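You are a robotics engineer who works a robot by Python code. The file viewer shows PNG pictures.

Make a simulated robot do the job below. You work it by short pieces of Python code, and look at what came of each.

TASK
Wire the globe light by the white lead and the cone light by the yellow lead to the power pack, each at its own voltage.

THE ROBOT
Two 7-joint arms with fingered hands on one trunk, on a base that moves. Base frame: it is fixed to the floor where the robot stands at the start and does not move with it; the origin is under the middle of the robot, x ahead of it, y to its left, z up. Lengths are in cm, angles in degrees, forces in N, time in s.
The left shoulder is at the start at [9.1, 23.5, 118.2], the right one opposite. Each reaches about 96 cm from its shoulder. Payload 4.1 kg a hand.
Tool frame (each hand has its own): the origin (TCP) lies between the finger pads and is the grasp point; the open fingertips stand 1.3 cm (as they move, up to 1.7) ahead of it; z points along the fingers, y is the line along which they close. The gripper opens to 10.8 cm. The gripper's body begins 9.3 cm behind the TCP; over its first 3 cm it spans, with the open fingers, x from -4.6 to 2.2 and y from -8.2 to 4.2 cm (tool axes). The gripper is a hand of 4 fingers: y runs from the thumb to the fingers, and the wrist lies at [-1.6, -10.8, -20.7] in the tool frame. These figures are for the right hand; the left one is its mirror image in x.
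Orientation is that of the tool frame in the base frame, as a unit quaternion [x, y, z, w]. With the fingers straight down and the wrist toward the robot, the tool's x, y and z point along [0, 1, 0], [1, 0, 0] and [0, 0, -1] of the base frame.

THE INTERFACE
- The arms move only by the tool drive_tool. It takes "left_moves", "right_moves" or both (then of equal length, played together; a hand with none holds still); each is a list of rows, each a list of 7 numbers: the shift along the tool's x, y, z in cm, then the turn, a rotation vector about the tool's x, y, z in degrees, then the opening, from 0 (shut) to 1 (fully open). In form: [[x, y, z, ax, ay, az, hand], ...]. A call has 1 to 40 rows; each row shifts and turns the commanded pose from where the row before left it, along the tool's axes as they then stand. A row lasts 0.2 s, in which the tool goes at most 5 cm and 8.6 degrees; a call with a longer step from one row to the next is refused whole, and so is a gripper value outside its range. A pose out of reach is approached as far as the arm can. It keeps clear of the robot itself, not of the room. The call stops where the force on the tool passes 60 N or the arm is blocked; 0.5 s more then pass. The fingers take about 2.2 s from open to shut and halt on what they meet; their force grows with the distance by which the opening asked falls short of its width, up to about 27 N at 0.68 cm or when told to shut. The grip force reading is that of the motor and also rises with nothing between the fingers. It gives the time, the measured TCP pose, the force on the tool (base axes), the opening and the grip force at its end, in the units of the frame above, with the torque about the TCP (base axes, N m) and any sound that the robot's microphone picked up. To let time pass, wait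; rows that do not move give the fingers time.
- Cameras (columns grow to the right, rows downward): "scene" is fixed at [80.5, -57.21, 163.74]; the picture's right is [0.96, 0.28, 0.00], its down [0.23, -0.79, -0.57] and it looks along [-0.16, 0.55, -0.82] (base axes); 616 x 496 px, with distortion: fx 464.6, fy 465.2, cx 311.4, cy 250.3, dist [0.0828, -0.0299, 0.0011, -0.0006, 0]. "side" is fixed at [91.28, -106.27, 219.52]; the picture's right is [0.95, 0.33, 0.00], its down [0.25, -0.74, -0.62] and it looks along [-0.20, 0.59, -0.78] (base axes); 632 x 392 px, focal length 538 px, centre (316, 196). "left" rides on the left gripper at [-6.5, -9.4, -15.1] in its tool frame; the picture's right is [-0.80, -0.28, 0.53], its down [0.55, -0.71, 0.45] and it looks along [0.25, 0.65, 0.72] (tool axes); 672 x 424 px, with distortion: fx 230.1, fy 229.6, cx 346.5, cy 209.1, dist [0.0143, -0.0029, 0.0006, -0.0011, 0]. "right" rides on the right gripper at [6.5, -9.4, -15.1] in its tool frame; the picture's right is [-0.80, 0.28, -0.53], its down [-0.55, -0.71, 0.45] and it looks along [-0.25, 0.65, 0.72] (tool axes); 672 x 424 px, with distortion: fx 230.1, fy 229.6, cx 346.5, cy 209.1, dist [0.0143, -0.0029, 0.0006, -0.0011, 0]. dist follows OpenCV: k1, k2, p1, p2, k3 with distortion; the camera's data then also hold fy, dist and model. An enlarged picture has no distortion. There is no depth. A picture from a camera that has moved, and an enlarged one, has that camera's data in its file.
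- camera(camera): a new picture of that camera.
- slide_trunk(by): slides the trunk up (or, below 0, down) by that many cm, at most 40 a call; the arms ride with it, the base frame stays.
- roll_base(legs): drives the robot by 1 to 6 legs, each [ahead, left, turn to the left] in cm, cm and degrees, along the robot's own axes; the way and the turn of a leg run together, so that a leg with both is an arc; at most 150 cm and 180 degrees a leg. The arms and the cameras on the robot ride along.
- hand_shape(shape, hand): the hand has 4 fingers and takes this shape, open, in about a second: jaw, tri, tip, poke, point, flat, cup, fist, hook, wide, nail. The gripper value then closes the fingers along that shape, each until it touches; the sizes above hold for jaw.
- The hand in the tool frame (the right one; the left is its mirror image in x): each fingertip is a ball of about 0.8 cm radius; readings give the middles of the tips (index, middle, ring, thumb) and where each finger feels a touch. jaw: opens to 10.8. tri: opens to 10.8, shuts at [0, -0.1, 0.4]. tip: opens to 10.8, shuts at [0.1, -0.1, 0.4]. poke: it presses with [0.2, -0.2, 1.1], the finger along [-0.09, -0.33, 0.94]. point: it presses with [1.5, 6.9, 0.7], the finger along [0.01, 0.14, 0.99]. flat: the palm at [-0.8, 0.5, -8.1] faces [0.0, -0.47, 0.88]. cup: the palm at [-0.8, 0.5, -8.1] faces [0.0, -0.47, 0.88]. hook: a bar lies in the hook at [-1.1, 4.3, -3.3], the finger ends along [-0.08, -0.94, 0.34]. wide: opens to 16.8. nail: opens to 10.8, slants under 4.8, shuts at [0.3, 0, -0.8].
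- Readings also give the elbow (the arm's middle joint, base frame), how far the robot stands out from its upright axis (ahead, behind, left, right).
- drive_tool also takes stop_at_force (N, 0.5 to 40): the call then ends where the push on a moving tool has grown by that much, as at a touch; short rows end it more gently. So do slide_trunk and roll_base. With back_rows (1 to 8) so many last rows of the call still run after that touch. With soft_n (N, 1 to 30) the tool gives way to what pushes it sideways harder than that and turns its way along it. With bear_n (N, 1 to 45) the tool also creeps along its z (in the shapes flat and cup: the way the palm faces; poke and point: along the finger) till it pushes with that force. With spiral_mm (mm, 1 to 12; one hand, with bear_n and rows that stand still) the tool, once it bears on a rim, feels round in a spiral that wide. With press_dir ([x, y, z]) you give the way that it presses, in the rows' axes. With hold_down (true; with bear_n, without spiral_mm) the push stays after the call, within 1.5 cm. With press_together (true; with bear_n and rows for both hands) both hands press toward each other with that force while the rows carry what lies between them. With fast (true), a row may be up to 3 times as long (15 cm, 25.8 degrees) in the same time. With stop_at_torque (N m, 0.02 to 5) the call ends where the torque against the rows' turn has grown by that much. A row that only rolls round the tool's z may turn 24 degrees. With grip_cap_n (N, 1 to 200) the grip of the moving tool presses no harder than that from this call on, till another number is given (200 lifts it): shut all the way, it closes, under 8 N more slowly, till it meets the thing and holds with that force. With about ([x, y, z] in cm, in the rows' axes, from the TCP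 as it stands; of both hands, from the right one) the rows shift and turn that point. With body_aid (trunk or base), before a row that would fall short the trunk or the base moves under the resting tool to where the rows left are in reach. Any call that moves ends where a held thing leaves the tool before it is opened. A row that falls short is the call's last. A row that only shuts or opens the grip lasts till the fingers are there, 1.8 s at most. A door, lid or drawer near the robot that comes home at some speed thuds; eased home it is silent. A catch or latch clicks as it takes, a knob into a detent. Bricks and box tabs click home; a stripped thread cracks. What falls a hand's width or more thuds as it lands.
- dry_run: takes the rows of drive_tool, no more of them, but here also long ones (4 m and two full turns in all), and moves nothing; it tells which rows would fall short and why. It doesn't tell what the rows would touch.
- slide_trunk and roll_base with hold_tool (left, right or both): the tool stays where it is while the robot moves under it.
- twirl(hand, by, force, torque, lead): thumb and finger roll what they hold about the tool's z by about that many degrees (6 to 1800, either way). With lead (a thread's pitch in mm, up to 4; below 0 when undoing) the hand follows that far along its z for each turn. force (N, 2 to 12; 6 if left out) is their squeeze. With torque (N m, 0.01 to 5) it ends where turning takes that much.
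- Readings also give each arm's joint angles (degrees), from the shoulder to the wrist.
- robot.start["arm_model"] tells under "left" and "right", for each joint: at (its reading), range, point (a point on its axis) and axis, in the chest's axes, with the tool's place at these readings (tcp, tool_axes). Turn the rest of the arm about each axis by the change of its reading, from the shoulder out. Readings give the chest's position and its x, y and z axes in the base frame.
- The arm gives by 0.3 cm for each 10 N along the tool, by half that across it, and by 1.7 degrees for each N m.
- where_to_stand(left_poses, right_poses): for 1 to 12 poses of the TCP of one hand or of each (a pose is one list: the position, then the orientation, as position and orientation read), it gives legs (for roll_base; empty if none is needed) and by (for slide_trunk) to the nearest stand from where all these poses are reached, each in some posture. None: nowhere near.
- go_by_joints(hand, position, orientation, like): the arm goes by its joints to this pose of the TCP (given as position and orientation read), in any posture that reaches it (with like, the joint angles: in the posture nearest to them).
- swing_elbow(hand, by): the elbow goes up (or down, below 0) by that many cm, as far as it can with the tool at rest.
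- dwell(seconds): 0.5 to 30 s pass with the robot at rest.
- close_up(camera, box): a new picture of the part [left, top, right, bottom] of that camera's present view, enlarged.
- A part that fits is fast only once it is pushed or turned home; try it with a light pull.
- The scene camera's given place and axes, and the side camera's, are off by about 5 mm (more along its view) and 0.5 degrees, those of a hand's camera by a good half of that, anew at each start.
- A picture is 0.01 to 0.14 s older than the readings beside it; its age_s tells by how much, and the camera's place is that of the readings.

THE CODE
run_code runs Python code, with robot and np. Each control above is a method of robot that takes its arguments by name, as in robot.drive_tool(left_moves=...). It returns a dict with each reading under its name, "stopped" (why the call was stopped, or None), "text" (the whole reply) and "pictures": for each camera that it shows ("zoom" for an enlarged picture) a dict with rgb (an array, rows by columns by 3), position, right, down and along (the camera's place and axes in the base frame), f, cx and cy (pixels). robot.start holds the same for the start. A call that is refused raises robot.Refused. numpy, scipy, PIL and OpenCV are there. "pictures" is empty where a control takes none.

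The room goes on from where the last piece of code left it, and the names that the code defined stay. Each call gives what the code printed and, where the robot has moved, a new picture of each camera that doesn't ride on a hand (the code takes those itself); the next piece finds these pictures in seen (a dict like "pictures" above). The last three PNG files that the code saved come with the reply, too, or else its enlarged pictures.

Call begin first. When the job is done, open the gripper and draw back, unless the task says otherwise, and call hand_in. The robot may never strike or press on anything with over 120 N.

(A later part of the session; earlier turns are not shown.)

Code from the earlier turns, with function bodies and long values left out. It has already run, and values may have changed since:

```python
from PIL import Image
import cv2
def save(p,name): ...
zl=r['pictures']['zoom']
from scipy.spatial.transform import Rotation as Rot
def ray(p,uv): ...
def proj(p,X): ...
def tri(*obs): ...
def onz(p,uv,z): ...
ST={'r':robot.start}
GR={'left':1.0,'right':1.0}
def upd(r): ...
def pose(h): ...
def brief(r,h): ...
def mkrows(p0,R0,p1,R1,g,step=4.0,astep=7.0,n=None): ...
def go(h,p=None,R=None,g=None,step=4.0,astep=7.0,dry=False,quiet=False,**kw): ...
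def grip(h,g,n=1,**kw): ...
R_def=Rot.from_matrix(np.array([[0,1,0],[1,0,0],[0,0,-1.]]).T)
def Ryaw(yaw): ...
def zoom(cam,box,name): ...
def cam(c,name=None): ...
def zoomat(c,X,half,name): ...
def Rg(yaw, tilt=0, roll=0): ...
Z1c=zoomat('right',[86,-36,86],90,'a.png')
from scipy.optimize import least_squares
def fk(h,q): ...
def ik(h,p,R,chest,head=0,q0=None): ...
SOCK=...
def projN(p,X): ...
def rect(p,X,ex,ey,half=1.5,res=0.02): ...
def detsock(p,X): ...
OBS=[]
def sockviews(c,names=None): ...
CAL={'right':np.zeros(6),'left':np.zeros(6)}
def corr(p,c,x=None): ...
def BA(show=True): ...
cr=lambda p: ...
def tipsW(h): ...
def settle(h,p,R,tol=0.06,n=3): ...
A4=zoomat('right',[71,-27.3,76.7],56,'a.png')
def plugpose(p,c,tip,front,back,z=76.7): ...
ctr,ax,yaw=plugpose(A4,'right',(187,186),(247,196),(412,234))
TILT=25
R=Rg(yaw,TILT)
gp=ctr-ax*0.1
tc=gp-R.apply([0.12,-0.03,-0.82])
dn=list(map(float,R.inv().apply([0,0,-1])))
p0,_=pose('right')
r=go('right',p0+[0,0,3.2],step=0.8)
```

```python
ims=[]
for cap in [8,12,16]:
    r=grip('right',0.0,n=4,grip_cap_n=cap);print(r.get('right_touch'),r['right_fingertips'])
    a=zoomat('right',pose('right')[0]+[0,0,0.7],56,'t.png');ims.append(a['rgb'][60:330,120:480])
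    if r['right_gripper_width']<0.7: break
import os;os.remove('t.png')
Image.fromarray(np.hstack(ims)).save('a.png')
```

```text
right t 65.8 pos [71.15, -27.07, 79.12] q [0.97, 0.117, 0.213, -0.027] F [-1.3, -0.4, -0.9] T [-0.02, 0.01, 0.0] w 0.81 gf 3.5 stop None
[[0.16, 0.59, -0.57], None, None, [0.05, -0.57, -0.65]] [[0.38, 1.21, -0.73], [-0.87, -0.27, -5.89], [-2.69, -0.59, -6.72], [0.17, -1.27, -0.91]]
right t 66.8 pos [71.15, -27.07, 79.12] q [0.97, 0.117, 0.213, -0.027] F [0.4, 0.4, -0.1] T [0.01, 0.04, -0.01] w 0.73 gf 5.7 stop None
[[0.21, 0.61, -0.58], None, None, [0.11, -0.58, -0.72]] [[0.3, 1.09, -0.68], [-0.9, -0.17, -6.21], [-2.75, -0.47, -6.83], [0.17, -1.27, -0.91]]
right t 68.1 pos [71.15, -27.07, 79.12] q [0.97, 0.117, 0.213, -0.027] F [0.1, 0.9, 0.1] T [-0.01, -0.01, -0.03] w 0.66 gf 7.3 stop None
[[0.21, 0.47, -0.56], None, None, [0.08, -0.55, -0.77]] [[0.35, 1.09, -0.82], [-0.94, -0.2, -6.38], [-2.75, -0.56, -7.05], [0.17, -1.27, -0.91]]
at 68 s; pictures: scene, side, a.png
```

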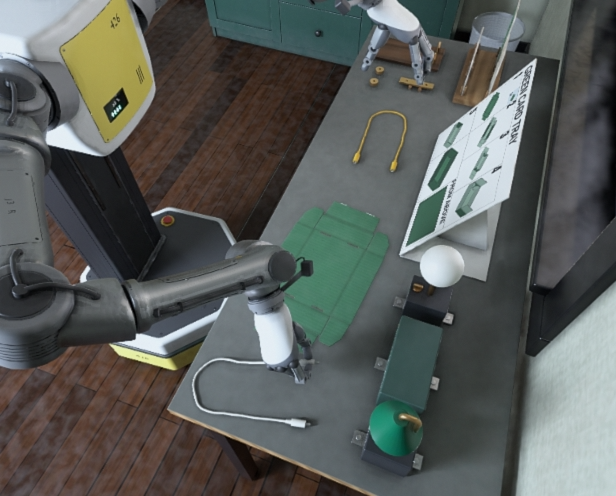

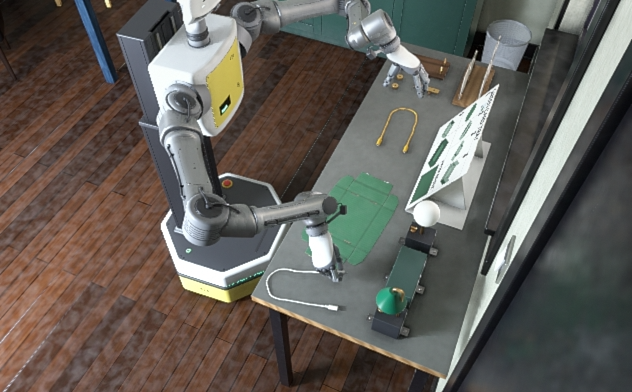

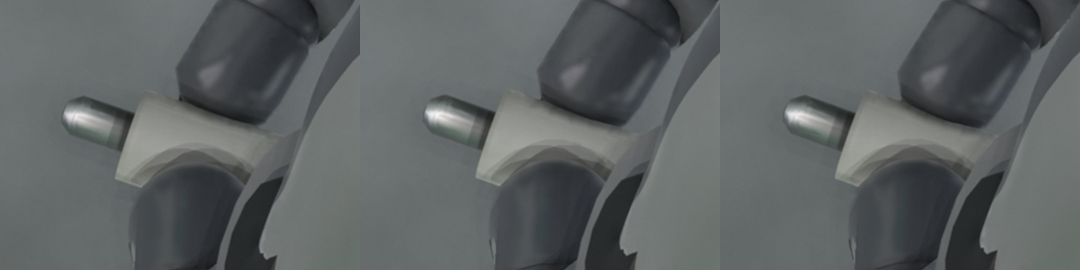

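```python
def RL(yaw,lean): return Rot.from_euler('z',yaw,degrees=True)*Rot.from_euler('y',-lean,degrees=True)*R_def
upd(robot.hand_shape(shape='nail',hand='left'))
r=grip('left',0.2,grip_cap_n=200)
d=go('left',[72,12,85],RL(-45,35),dry=True)
if 'every row' in d['text']:
    r=go('left',[72,12,85],RL(-45,35));print(r['left_joint angles'],r['left_elbow']);brief(r,'right')
    L0=cam('left','a.png')
    L1=zoomat('left',pose('right')[0]+[0,0,0.7],56,'b.png')
    Image.fromarray(sockviews('left')).save('c.png')
```

```text
left t 72.0 pos [72.96, 31.81, 102.78] q [0.707, 0.707, 0.0, -0.001] F [-0.1, 0.2, 1.0] T [-0.02, 0.04, -0.01] w 2.18 gf 0.0 stop None
every row is in reach
left fingertips at the last pose, as now bent (base frame): [[72.6, 11.2, 86.6], [70.4, 15.0, 88.8], [71.1, 16.8, 89.4], [70.6, 13.5, 84.5]]
left t 74.4 pos [72.13, 11.79, 84.91] q [0.882, 0.365, 0.116, 0.276] F [-0.2, -0.3, 0.2] T [-0.02, 0.0, 0.03] w 2.19 gf 0.0 stop None
[41.1, 41.5, -59.4, 112.4, 6.9, -32.3, 52.2] [40.27, 56.15, 91.14]
right t 74.4 pos [71.14, -27.09, 79.12] q [0.97, 0.118, 0.213, -0.026] F [-0.4, -1.1, 0.1] T [0.0, 0.01, -0.03] w 0.69 gf 7.2 stop None
at 75 s; pictures: scene, side, a.png, b.png, c.png
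```

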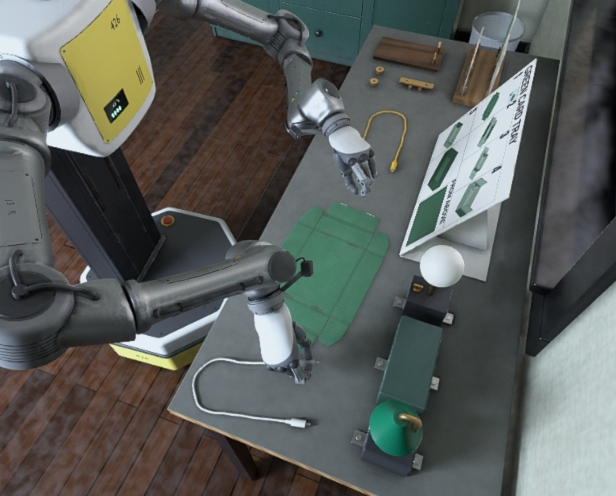

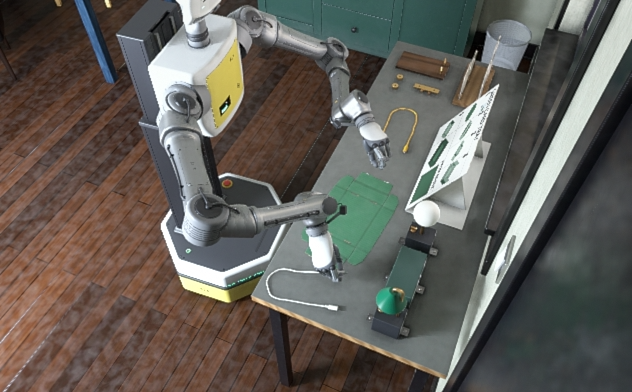

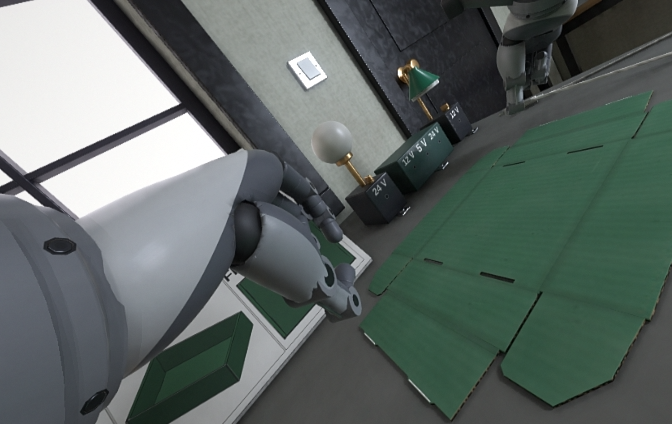

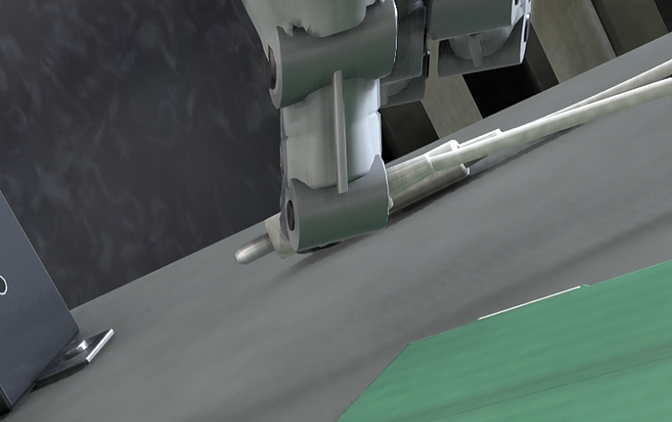

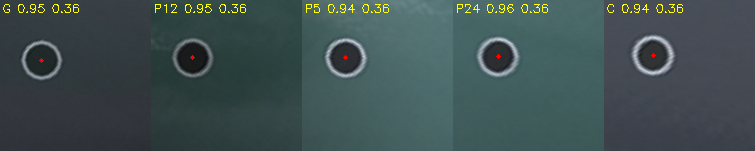

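```python
BA()
r=go('right',[73,-25,84],Rg(5,25))
X0=pose('right')[0]+[0.5,0,0.7]
Ra=zoomat('right',X0,56,'a.png');La=zoomat('left',X0,56,'b.png')
```

```text
G [86.7  -8.   80.09] [0.07 0.06 0.16]
P12 [ 85.89 -17.39  80.1 ] [0.06 0.05 0.16]
P5 [ 85.49 -22.33  80.1 ] [0.06 0.05 0.16]
P24 [ 85.06 -27.27  80.1 ] [0.06 0.05 0.16]
C [ 84.25 -36.63  80.1 ] [0.06 0.07 0.16]
{'right': array([ 0.2 , -0.15,  0.12, -0.7 , -0.19,  0.08]), 'left': array([ 0.63, -0.32,  0.33, -0.17, -0.04,  0.15])} [0.1  0.13 0.14 0.21 0.18 0.17 0.2  0.22 0.32 0.29 0.26 0.18]
res cm [[ 0.   -0.03 -0.03 -0.04 -0.03  0.01  0.01  0.01 -0.03 -0.01  0.01  0.03  0.03  0.09  0.02  0.01 -0.01 -0.02  0.    0.    0.01 -0.    0.02  0.
  -0.   -0.01]
 [-0.06 -0.02 -0.01 -0.    0.01 -0.   -0.01 -0.02  0.06  0.05  0.03  0.02  0.03  0.    0.01  0.01  0.02 -0.06 -0.03 -0.03 -0.02 -0.01 -0.   -0.
   0.01  0.01]]
right t 75.8 pos [72.92, -24.91, 84.0] q [0.975, 0.039, 0.219, -0.009] F [-0.1, -1.1, 0.1] T [-0.01, -0.01, -0.03] w 0.65 gf 7.4 stop None
at 76 s; pictures: scene, side, a.png, b.png
```

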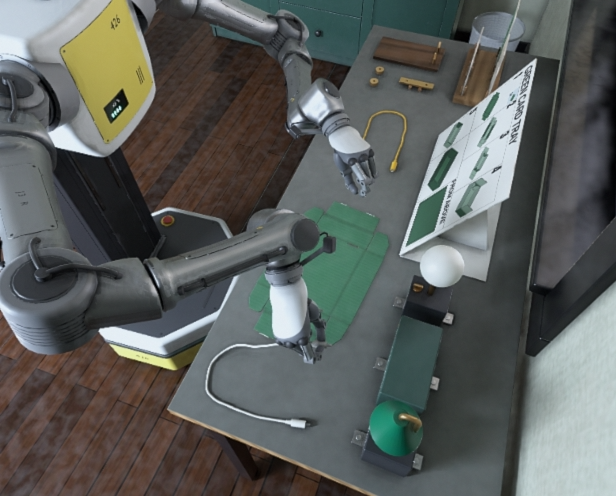

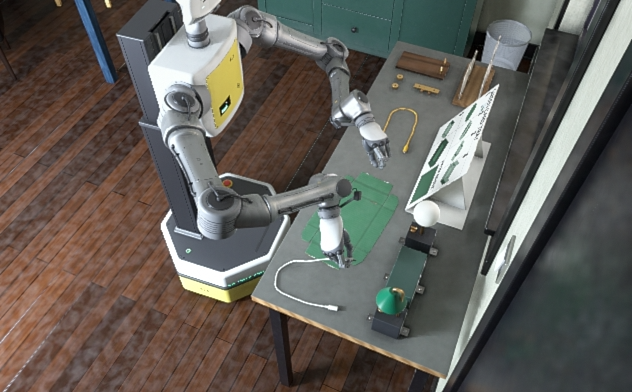

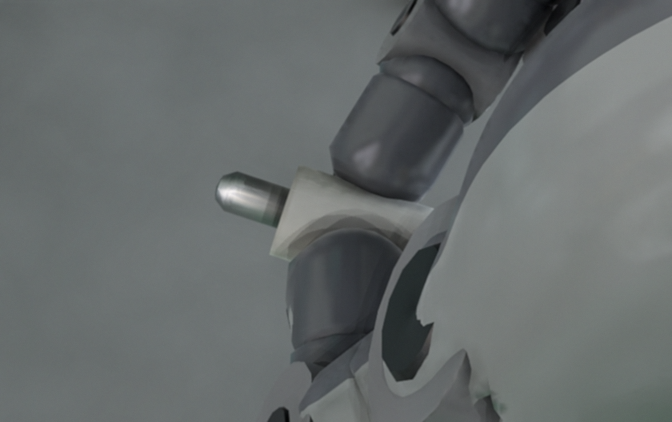

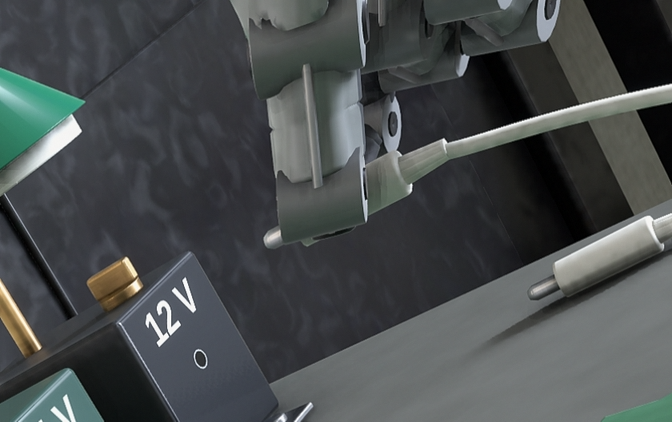

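```python
SS={'tip':0,'front':0.92,'back':3.47,'relief':4.5}
def adir(yaw,pit): 
    y,p=np.radians([yaw,pit]);return np.array([np.cos(y)*np.cos(p),np.sin(y)*np.cos(p),np.sin(p)])
def fitplug(obs,x0):
    def res(x):
        a=adir(x[3],x[4]);out=[]
        for p,c,n,uv in obs:
            q=corr(p,c) if c in CAL else p;X=x[:3]-a*SS[n];d=(X-q['position'])@q['along']
            out+=list((projN(q,X)-uv)/q['f']*d)
        return out
    s=least_squares(res,x0);print('fit',s.x,'res',np.array(s.fun));return s.x
def drawplug(p,c,x,name=None,extra=None):
    q=corr(p,c) if c in CAL else p;im=p['rgb'].copy();a=adir(x[3],x[4]);u=np.cross(a,[0,0,1.]);u/=np.linalg.norm(u);v=np.cross(a,u)
    th=np.linspace(0,2*np.pi,25)[:,None]
    for s,rad in [(0,0.03),(0.25,0.275),(0.92,0.275),(0.92,0.7),(3.47,0.7),(4.5,0.3)]:
        P=x[:3]-a*s+rad*(np.cos(th)*u+np.sin(th)*v)
        cv2.polylines(im,[np.round(projN(q,P)*8).astype(np.int32)],False,(255,0,0),1,cv2.LINE_AA,3)
    if name: Image.fromarray(im).save(name)
    return im
x=fitplug([(Ra,'right','tip',(216,187)),(Ra,'right','front',(285,212)),(La,'left','tip',(263,241)),(La,'left','back',(403,175)),(La,'left','relief',(446,149))],np.r_[X0+[2,0,0],5,0])
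drawplug(Ra,'right',x,'a.png');drawplug(La,'left',x,'b.png')
p,R=pose('right');print('tool tip',R.inv().apply(x[:3]-p),'axis',R.inv().apply(adir(*x[3:])),'pinch',R.inv().apply(x[:3]-2.3*adir(*x[3:])-p),ST['r']['right_fingertips'])
```

```text
fit [ 74.84 -24.53  84.79   3.52   5.02] res [-0.05 -0.01 -0.09  0.01  0.08 -0.03 -0.02 -0.06  0.03  0.04]
tool tip [ 2.09 -0.23  0.12] axis [0.94 0.02 0.35] pinch [-0.06 -0.27 -0.68] [[0.37, 0.97, -0.77], [-0.94, -0.2, -6.38], [-2.75, -0.56, -7.05], [0.2, -1.06, -0.91]]
at 76 s; pictures: a.png, b.png
```

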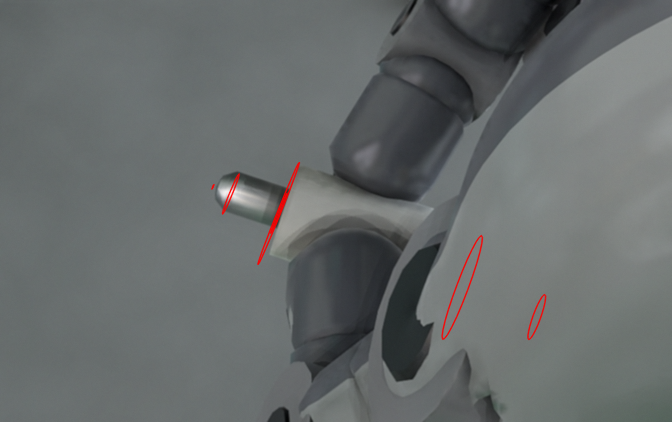

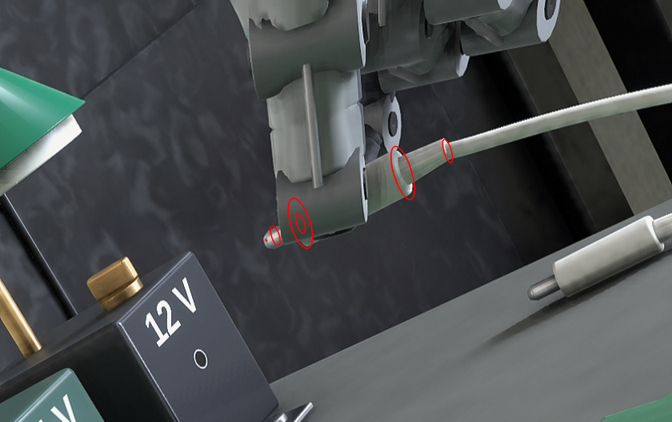

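```python
cl=lambda p:corr(p,'left')
Xg,e=tri((cl(zl),(128,130)),(cl(L0),(331,142)),(seen['scene'],(442,266)));print('globe',Xg,e,'rad',22/465*np.linalg.norm(Xg-seen['scene']['position']))
print('cone rim ctr',tri((cl(L0),(424,88)),(cr(Z1c),(252,100)),(seen['scene'],(396,427))),'rad',27/465*76)
HT={'tip':R.inv().apply(x[:3]-p),'ax':R.inv().apply(adir(*x[3:]))}
NRM=adir(-5.1,0)
def Rfor(axt,n=None):
    n=NRM if n is None else n
    def res(v): return Rg(v[0],v[1]).apply(axt)-n
    v=least_squares(res,[0,25]).x;print('yaw,tilt',v);return Rg(*v)
Rt=Rfor(HT['ax'])
def tcp_for(tipw,R): return np.array(tipw)-R.apply(HT['tip'])
tgt=tcp_for(SOCK['G']+NRM*0.92,Rt);print(tgt,'camera',tgt+Rt.apply([6.5,-9.4,-15.1]))
def tp(X,R,p): return R.inv().apply(X-p)
print('globe in tool',tp(Xg,Rt,tgt))
r=go('right',[74,-22,93],Rt,step=2.5)
r=go('right',[79,-10,90],Rt,step=2.5)
```

```text
globe [90.  -7.8 93.9] [0.27 0.4  0.41] rad 4.072270043996298
cone rim ctr (array([ 87.2 , -36.12,  90.83]), array([0.31, 0.18, 0.36])) rad 4.412903225806452
yaw,tilt [-4.04 20.3 ]
[85.6  -8.17 79.47] camera [87.12  1.15 95.89]
globe in tool [  9.1   -0.67 -12.02]
right t 77.8 pos [74.07, -21.93, 93.2] q [0.984, -0.032, 0.173, 0.007] F [0.3, -0.1, 0.0] T [0.0, 0.0, 0.01] w 0.67 gf 6.8 stop None
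right t 79.6 pos [79.06, -10.23, 89.93] q [0.983, -0.038, 0.178, 0.004] F [-0.7, 0.1, -0.4] T [0.0, -0.01, 0.03] w 0.68 gf 7.2 stop None
at 80 s; pictures: scene, side
```

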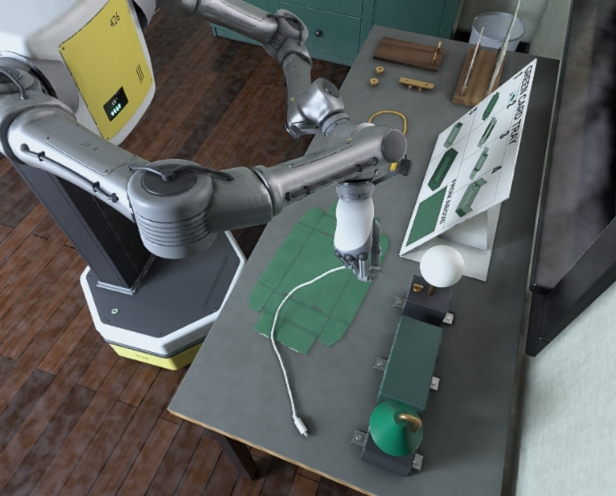

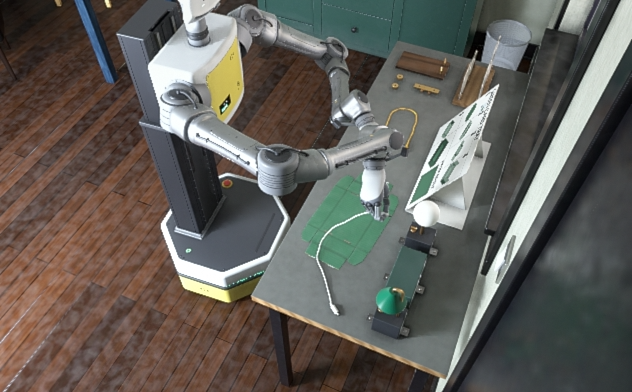

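```python
pre=tcp_for(SOCK['G']-NRM*2.0,Rt);print(pre)
r=go('right',pre-NRM*1.5+[0,0,1.5],Rt,step=2.0)
r=go('right',pre,Rt,step=1.0);print(r['right_joint angles'],r['right_fingertips'])
X0=SOCK['G']-NRM*2.5
Ra=zoomat('right',X0,56,'a.png');La=zoomat('left',X0,56,'b.png');Sa=zoomat('scene',X0,51,'c.png')
def xnow(h='right'):
    p,R=pose(h);a=R.apply(HT['ax']);return np.r_[p+R.apply(HT['tip']),np.degrees(np.arctan2(a[1],a[0])),np.degrees(np.arcsin(a[2]))]
x=xnow();print(x)
drawplug(Ra,'right',x,'a.png');drawplug(La,'left',x,'b.png')
print(projN(cr(Ra),SOCK['G']),projN(cl(La),SOCK['G']))
```

```text
[82.69 -7.91 79.47]
right t 81.9 pos [81.19, -7.84, 81.11] q [0.983, -0.034, 0.178, 0.009] F [0.2, 0.1, -0.3] T [0.01, 0.06, 0.01] w 0.77 gf 7.2 stop None
right t 83.0 pos [82.67, -7.81, 79.38] q [0.984, -0.035, 0.174, 0.007] F [-0.3, 0.5, -0.1] T [-0.01, 0.0, -0.01] w 0.74 gf 7.2 stop None
[81.2, 32.1, -85.6, 61.5, -123.7, 94.1, -31.0] [[0.38, 1.13, -0.76], [-0.94, -0.2, -6.38], [-2.75, -0.56, -7.05], [0.31, -1.12, -0.96]]
[84.69 -7.72 79.99 -5.15 -0.24]
[147.42 134.47] [262.21 228.84]
at 83 s; pictures: scene, side, c.png, a.png, b.png
```

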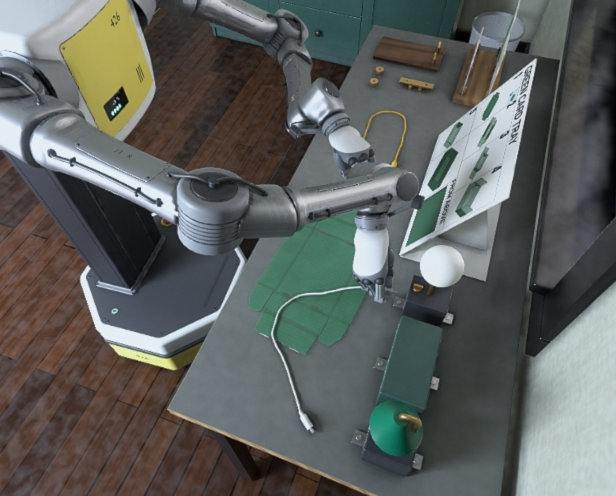

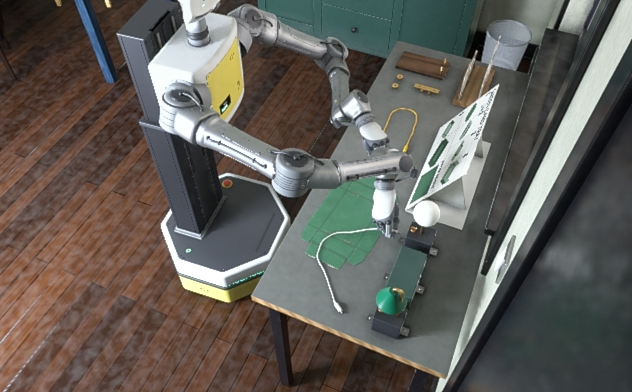

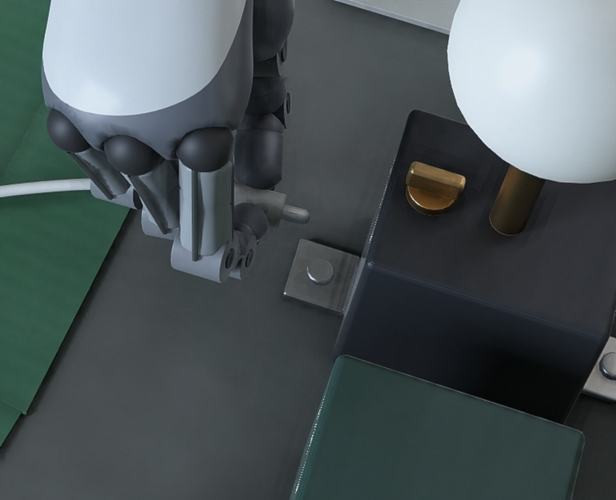

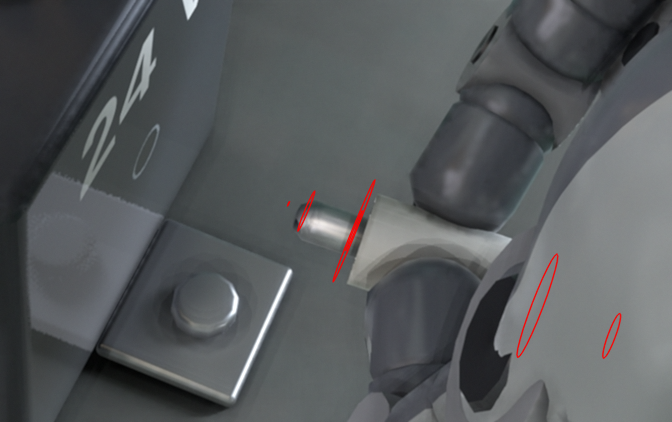

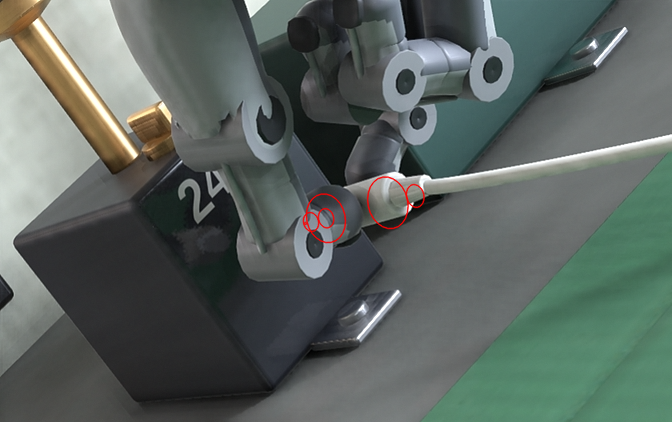

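```python
strip=lambda z:{k:w for k,w in z.items() if k!='rgb'}
OBS.append(dict(c='right',n='G',uv=np.array([147.5,152.]),p=strip(Ra)))
BA()
bolt,e=tri((cr(Ra),(206,299)),(cl(La),(350,309)));print('bolt',bolt,e,bolt-SOCK['G'])
doff=np.array([320,269])-projN(Sa,bolt);print(doff)
def shifted(S,d):
    q=dict(S);q['cx']=S['cx']+d[0];q['cy']=S['cy']+d[1];return q
Sc=shifted(Sa,doff)
o1=[(Ra,'right','tip',(292,216)),(Ra,'right','front',(364,241)),(La,'left','back',(392,195)),(La,'left','relief',(423,186))]
x=fitplug(o1,xnow())
print(tri((cr(Ra),(292,216)),(Sc,(310,217))))
x=fitplug(o1+[(Sc,'scene','tip',(310,217))],xnow())
drawplug(Ra,'right',x,'a.png');drawplug(La,'left',x,'b.png');drawplug(Sc,'scene',x,'c.png')
print('offset from axis',x[:3]-(SOCK['G']-NRM*((SOCK['G']-x[:3])@NRM)))
```

```text
G [86.69 -7.93 80.06] [0.05 0.06 0.15]
P12 [ 85.9  -17.36  80.07] [0.05 0.05 0.15]
P5 [ 85.51 -22.3   80.07] [0.05 0.05 0.15]
P24 [ 85.09 -27.25  80.07] [0.05 0.05 0.15]
C [ 84.29 -36.62  80.07] [0.06 0.06 0.15]
{'right': array([ 0.21, -0.32,  0.07, -0.99, -0.21, -0.16]), 'left': array([ 0.63, -0.28,  0.29, -0.19, -0.06,  0.12])} [0.09 0.13 0.13 0.2  0.16 0.16 0.2  0.21 0.31 0.29 0.26 0.18]
res cm [[ 0.02 -0.03 -0.03 -0.04 -0.01  0.02  0.01 -0.   -0.03 -0.01  0.    0.02  0.03  0.07  0.03  0.   -0.01 -0.04  0.01  0.01  0.01 -0.    0.02  0.
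  -0.   -0.01 -0.01]
 [-0.02  0.    0.01  0.   -0.   -0.02 -0.01 -0.01  0.08  0.05  0.03  0.02  0.03  0.    0.01  0.01  0.02 -0.1  -0.03 -0.03 -0.01 -0.01 -0.01 -0.01
   0.    0.02 -0.09]]
bolt [85.47 -7.77 76.71] [0.07 0.07] [-1.21  0.16 -3.34]
[ -9.72 -36.64]
fit [84.57 -7.48 80.25  1.1   2.96] res [ 0.02  0.02 -0.02 -0.01  0.   -0.02 -0.    0.01]
(array([84.62, -7.7 , 79.86]), array([0.01, 0.01]))
fit [84.59 -7.69 79.87 -1.69 -2.23] res [ 0.02  0.01 -0.05 -0.03  0.05  0.01 -0.04 -0.   -0.03 -0.02]
offset from axis [ 0.    0.05 -0.18]
at 83 s; pictures: a.png, b.png, c.png
```

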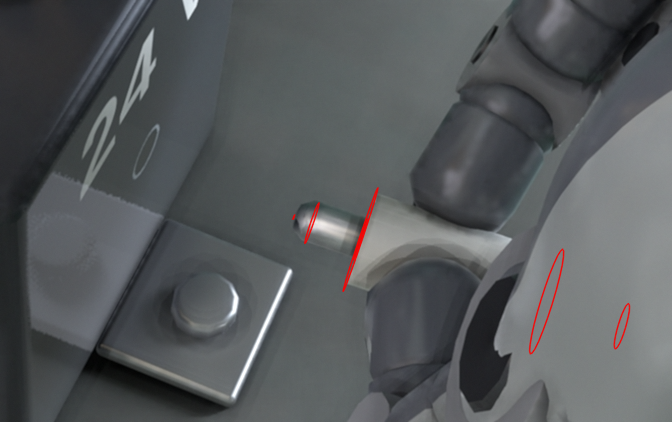

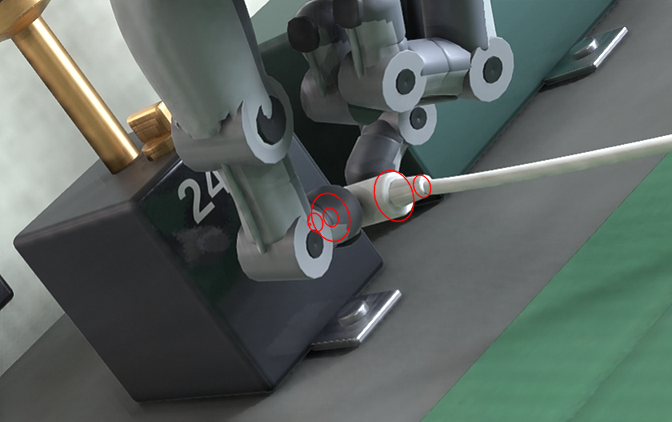

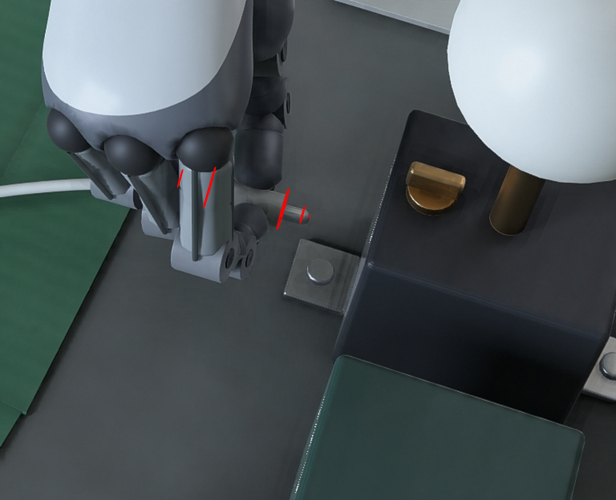

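```python
def sethand(x,h='right'):
    p,R=pose(h);HT['tip']=R.inv().apply(x[:3]-p);HT['ax']=R.inv().apply(adir(*x[3:5]));print(HT)
sethand(np.array([84.58,-7.63,79.97,-1,0]))
Rt=Rfor(HT['ax'])
pre=tcp_for(SOCK['G']-NRM*0.5,Rt)
r=go('right',pre,Rt,step=0.5);print(xnow(),SOCK['G']-NRM*0.5)
X0=SOCK['G']-NRM*1.5
Ra=zoomat('right',X0,56,'t1.png');La=zoomat('left',X0,56,'t2.png');Sa2=zoom('scene',[0,0,1,1],'t3.png') if False else zoomat('scene',SOCK['G']-NRM*2.5,51,'c.png')
x=xnow()
drawplug(Ra,'right',x,'a.png');drawplug(La,'left',x,'b.png');drawplug(shifted(Sa2,doff),'scene',x,'c.png')
print(projN(cr(Ra),SOCK['G']),projN(cl(La),SOCK['G']),projN(Sc,SOCK['G']))
```

```text
{'tip': array([ 1.98, -0.31,  0.09]), 'ax': array([ 0.94, -0.05,  0.34])}
yaw,tilt [-8.19 20.05]
right t 86.7 pos [84.33, -7.75, 79.49] q [0.982, -0.066, 0.174, 0.009] F [-0.2, -1.1, 0.0] T [-0.02, 0.0, 0.01] w 0.73 gf 7.4 stop None
[86.25 -7.69 80.08 -4.55  0.04] [86.19 -7.89 80.06]
[211.42 174.78] [285.82 222.78] [370.67 235.24]
at 87 s; pictures: scene, side, a.png, b.png, c.png
```

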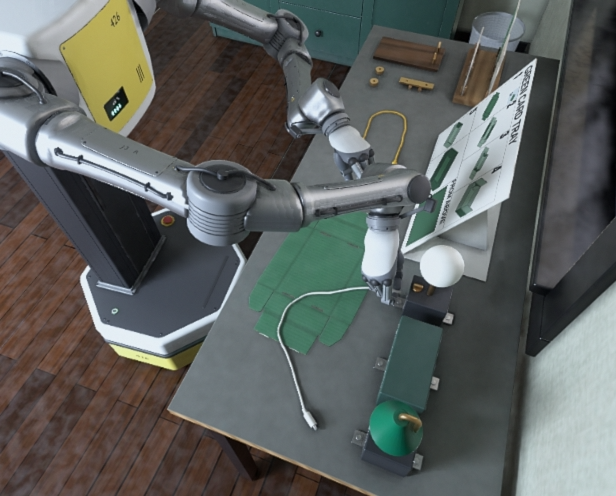

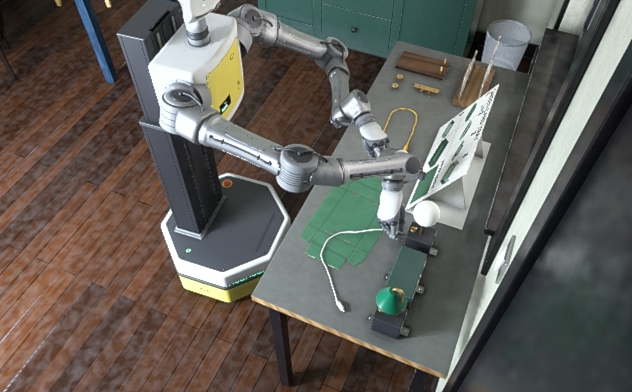

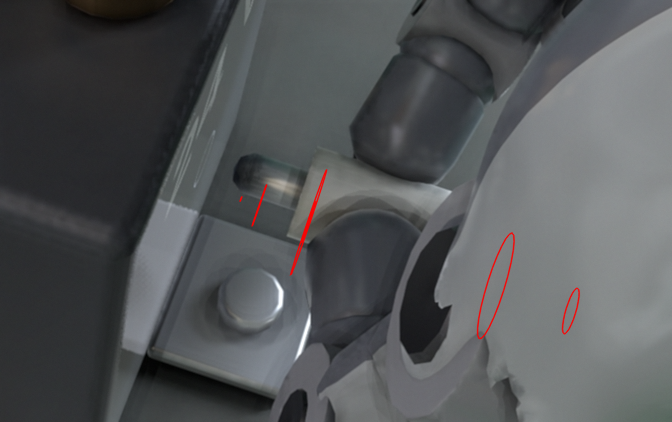

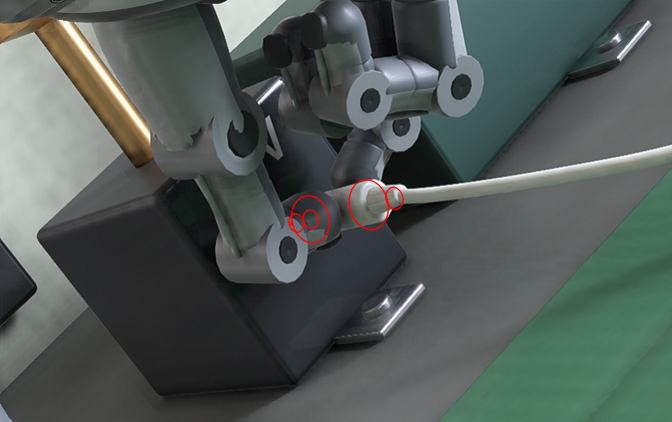

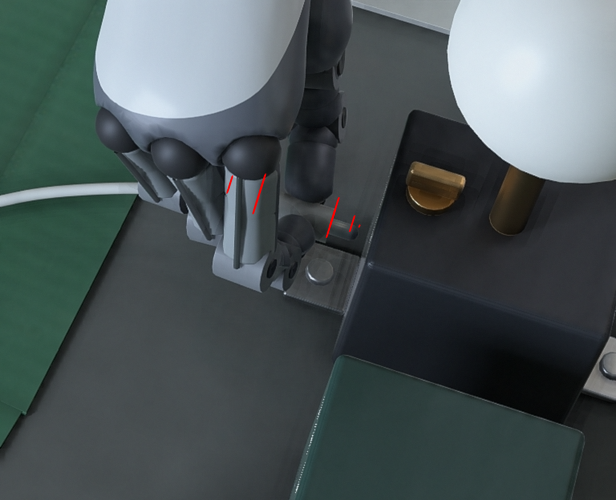

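```python
print(ST['r']['right_fingertips'],ST['r'].get('right_touch'))
Sc2=shifted(Sa2,doff)
o1=[(Ra,'right','tip',(234,167)),(Ra,'right','front',(304,192)),(La,'left','back',(374,204)),(La,'left','relief',(404,195))]
x=fitplug(o1,xnow())
print(tri((cr(Ra),(234,167)),(Sc2,(359,235))))
x=fitplug(o1+[(Sc2,'scene','tip',(359,235))],xnow())
print('offset from axis',x[:3]-(SOCK['G']-NRM*((SOCK['G']-x[:3])@NRM)))
r=upd(robot.dwell(seconds=1.0));brief(r,'right');print(r['right_fingertips'])
Rb=zoomat('right',X0,56,'a.png')
im=Sa2['rgb'][170:300,260:420];Image.fromarray(cv2.resize(im,None,fx=4,fy=4,interpolation=cv2.INTER_CUBIC)).save('b.png')
```

```text
[[0.38, 1.13, -0.76], [-0.94, -0.2, -6.38], [-2.75, -0.56, -7.05], [0.31, -1.12, -0.96]] [[0.24, 0.59, -0.69], None, None, [0.1, -0.49, -0.7]]
fit [86.42 -8.03 80.21 -2.83  5.16] res [ 0.02  0.01 -0.03  0.    0.04 -0.07 -0.03  0.05]
(array([86.37, -8.08, 80.13]), array([0.06, 0.06]))
fit [86.38 -8.07 80.13 -4.07  3.68] res [ 0.05  0.02  0.    0.01  0.05 -0.07 -0.04  0.05  0.07  0.02]
offset from axis [-0.02 -0.17  0.07]
right t 90.2 pos [84.37, -7.77, 79.47] q [0.982, -0.07, 0.174, 0.012] F [-0.2, -0.2, -0.4] T [0.01, 0.0, 0.05] w 0.73 gf 7.1 stop None
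[[0.38, 1.13, -0.76], [-0.94, -0.2, -6.38], [-2.75, -0.56, -7.05], [0.31, -1.12, -0.96]]
at 90 s; pictures: scene, side, a.png, b.png
```

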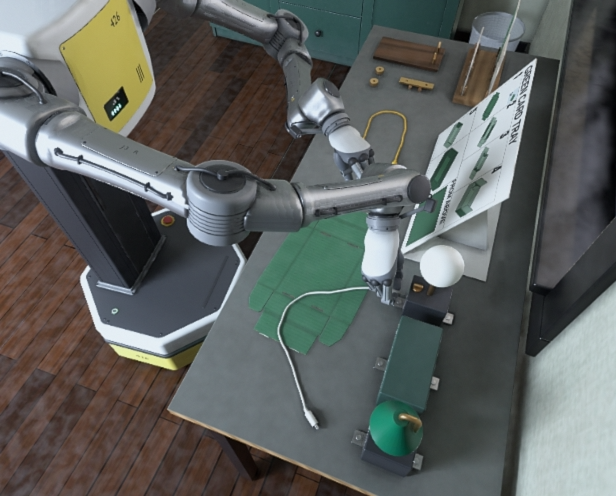

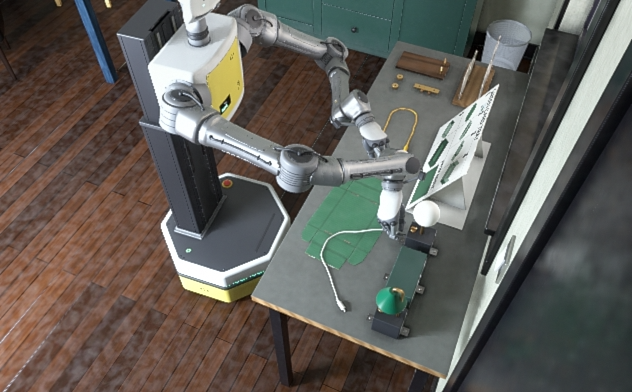

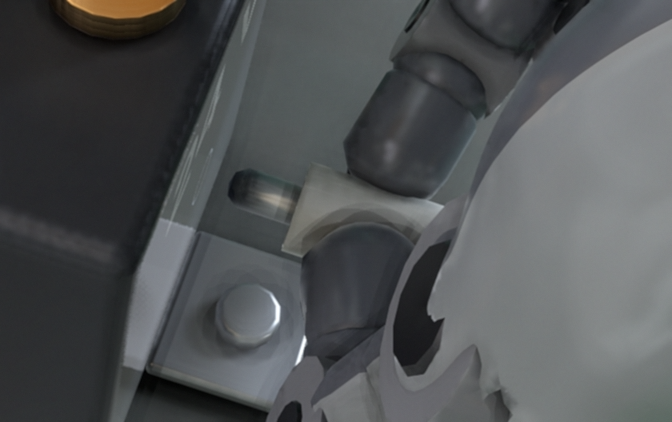

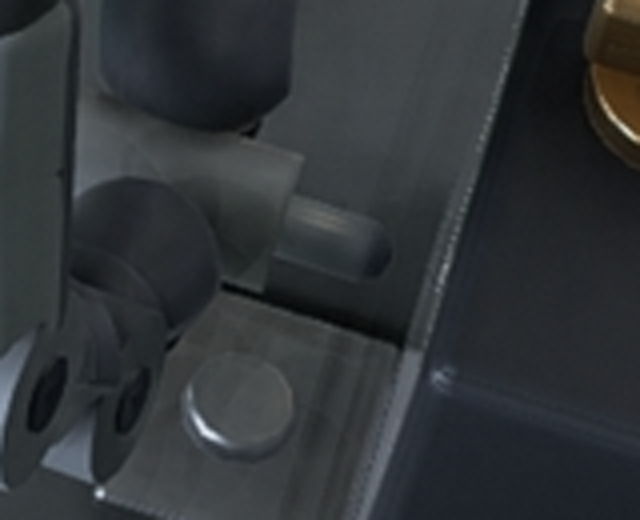

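```python
def nrm(p,uv): return np.array([(uv[0]-p['cx'])/p['f'],(uv[1]-p['cy'])/p['f']])*18
print('tip in cam (cm at 18)',nrm(OBS[-1]['p'],(292,216)),nrm(Ra,(234,167)),nrm(Rb,(228,184)))
p,R=pose('right')
for z in (Ra,Rb): print(R.inv().apply(z['position']-p),z['f'],z['cx'],z['cy'])
print('bolt pred',projN(cr(Ra),bolt),'seen (251,296)',projN(cr(Rb),bolt),'seen (248,313)')
print('sock pred',projN(cr(Rb),SOCK['G']),projN(cr(Rb),SOCK['G']-NRM*0.4))
im=Rb['rgb'][90:290,130:370];Image.fromarray(cv2.resize(im,None,fx=3,fy=3,interpolation=cv2.INTER_CUBIC)).save('b.png')
```

```text
tip in cam (cm at 18) [-2.17  2.72] [-2.14  2.7 ] [-2.16  2.73]
[  6.47  -9.16 -15.14] 1382.9 398.6 -40.5
[  6.58  -9.44 -15.13] 1368.2 392.0 -23.2
bolt pred [261.63 311.79] seen (251,296) [263.35 309.44] seen (248,313)
sock pred [215.22 173.97] [243.84 183.74]
at 90 s; pictures: b.png
```

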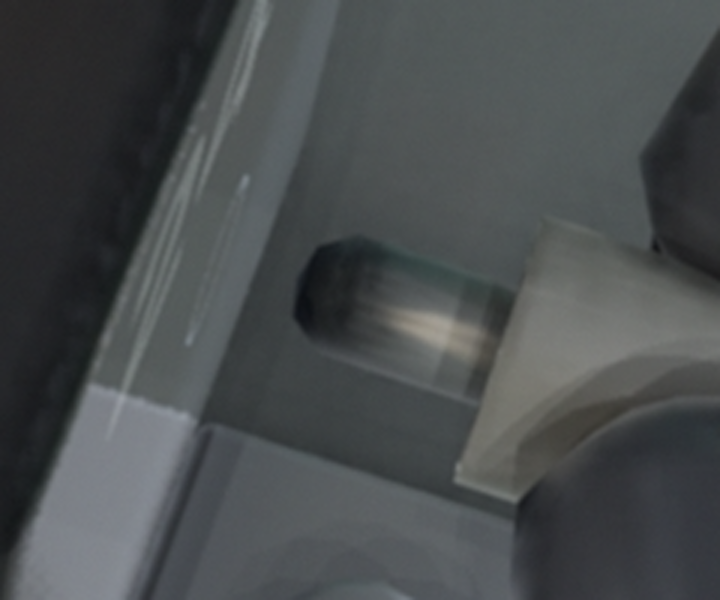

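```python
def push(h,vec,step=0.1,g=None,**kw):
    p,R=pose(h);v=R.inv().apply(np.array(vec,float));n=int(max(1,np.ceil(np.linalg.norm(v)/step)))
    g=GR[h] if g is None else g;GR[h]=g
    r=upd(robot.drive_tool(**{h+'_moves':[[*map(float,v/n),0,0,0,g]]*n},**kw));brief(r,h)
    print('  moved',np.array(r[h+'_position'])-p,[l for l in r['text'].split('\n') if 'sound' in l or 'click' in l or 'heard' in l]);return r
RB=[245,215,357,286]
r=push('right',NRM*1.5,step=0.1,stop_at_force=6)
print(r['text'])
zoom('right',RB,'a.png');zoomat('scene',SOCK['G']-NRM*2.5,51,'b.png');zoomat('left',X0,56,'c.png')
```

```text
right t 93.2 pos [85.04, -7.78, 79.5] q [0.982, -0.07, 0.174, 0.01] F [-2.8, 0.2, -0.3] T [0.01, -0.03, -0.03] w 0.42 gf 16.1 stop stopped in row 12 (right hand): the force on the tool changed by as much as was asked; the commanded pose now lies on the row's line, as far along as the tool got
  moved [ 0.67 -0.01  0.03] []
clock: 93.2
left_position: [72.08, 11.98, 84.89]
left_orientation: [0.881, 0.365, 0.116, 0.279]
left_force: [0.2, -0.6, -0.3]
left_torque: [0.01, 0.03, -0.01]
left_gripper_width: 2.19
left_gripper_force: 0.1
left_shape: nail
left_fingertips: [[-0.25, 1.86, -0.83], [0.99, -0.39, -5.05], [2.71, -0.74, -5.95], [0.02, -1.94, -0.96]]
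left_joint angles: [40.6, 41.3, -59.3, 112.0, 6.5, -31.9, 52.1]
left_elbow: [40.16, 56.06, 91.33]
right_position: [85.04, -7.78, 79.5]
right_orientation: [0.982, -0.07, 0.174, 0.01]
right_force: [-2.8, 0.2, -0.3]
right_torque: [0.01, -0.03, -0.03]
right_gripper_width: 0.42
right_gripper_force: 16.1
right_shape: nail
right_fingertips: [[0.54, 1.1, -0.66], [-0.94, -0.2, -6.38], [-2.75, -0.56, -7.05], [0.1, -1.1, -0.98]]
right_touch: [[0.32, 0.58, -0.42], -, -, [0.38, -0.41, -0.26]]
right_joint angles: [81.6, 27.7, -84.7, 50.3, -123.4, 93.4, -33.8]
right_elbow: [54.31, -16.8, 109.61]
right joints allow a turn about the tool's z of: [50.0, -210.0]
trunk travel left (down, up): [-62.7, 31.3]
robot x, y, heading: [7.06, 12.02, -0.0]
stands out: [81.7, 28.9, 51.6, 36.5]
chest position: [7.6, 11.93, 112.03]
chest axes: [[1.0, -0.0003, -0.0044], [0.0003, 1.0, -0.0004], [0.0044, 0.0004, 1.0]]
stopped in row 12 (right hand): the force on the tool changed by as much as was asked; the commanded pose now lies on the row's line, as far along as the tool got
at 93 s; pictures: scene, side, a.png, b.png, c.png
```

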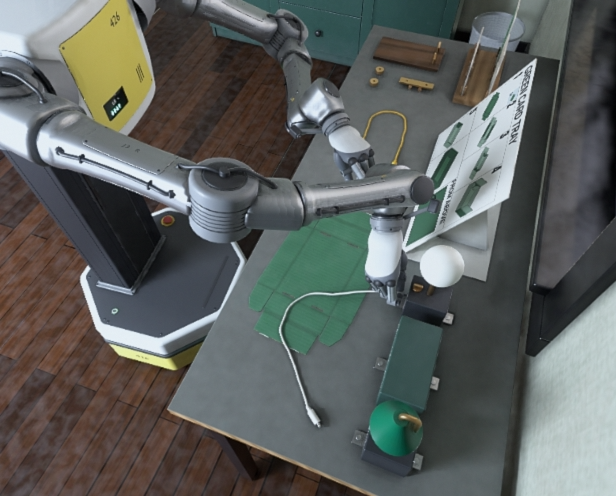

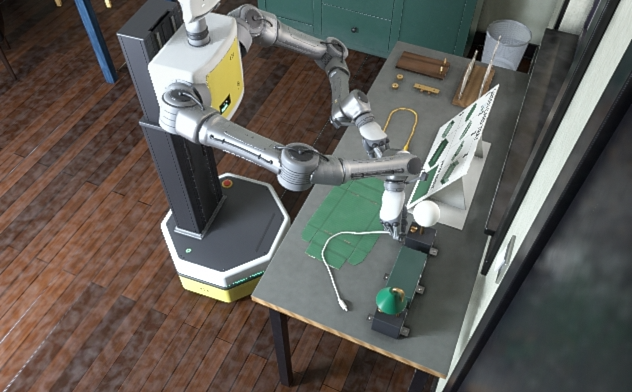

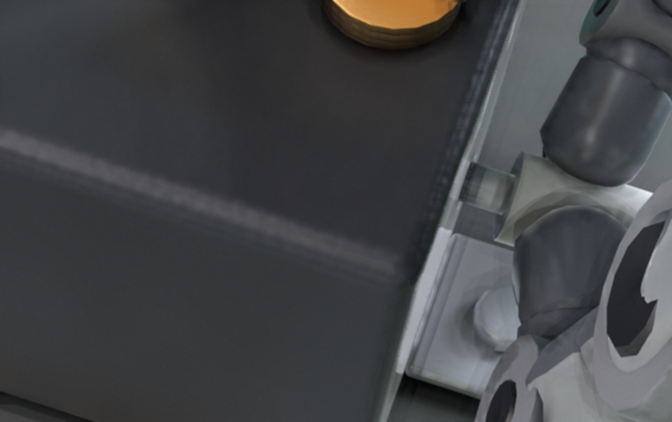

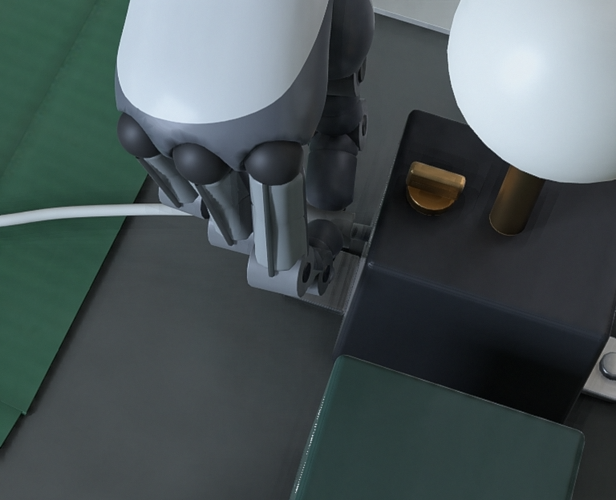

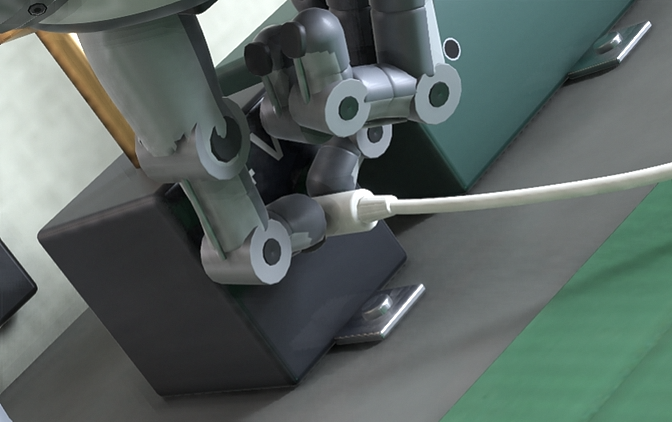

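```python
RB=[280,215,392,286]
Ra=zoom('right',RB,'t1.png');La=zoomat('left',X0,56,'t2.png');Sa3=zoomat('scene',SOCK['G']-NRM*2.5,51,'t3.png')
def big(p,box,k,name):
    l,t,r_,b=box;Image.fromarray(cv2.resize(p['rgb'][t:b,l:r_],None,fx=k,fy=k,interpolation=cv2.INTER_CUBIC)).save(name)
big(Ra,[200,90,480,300],3,'a.png');big(La,[230,140,470,290],3,'b.png');big(Sa3,[280,180,420,300],5,'c.png')
```

```text
at 93 s; pictures: a.png, b.png, c.png
```

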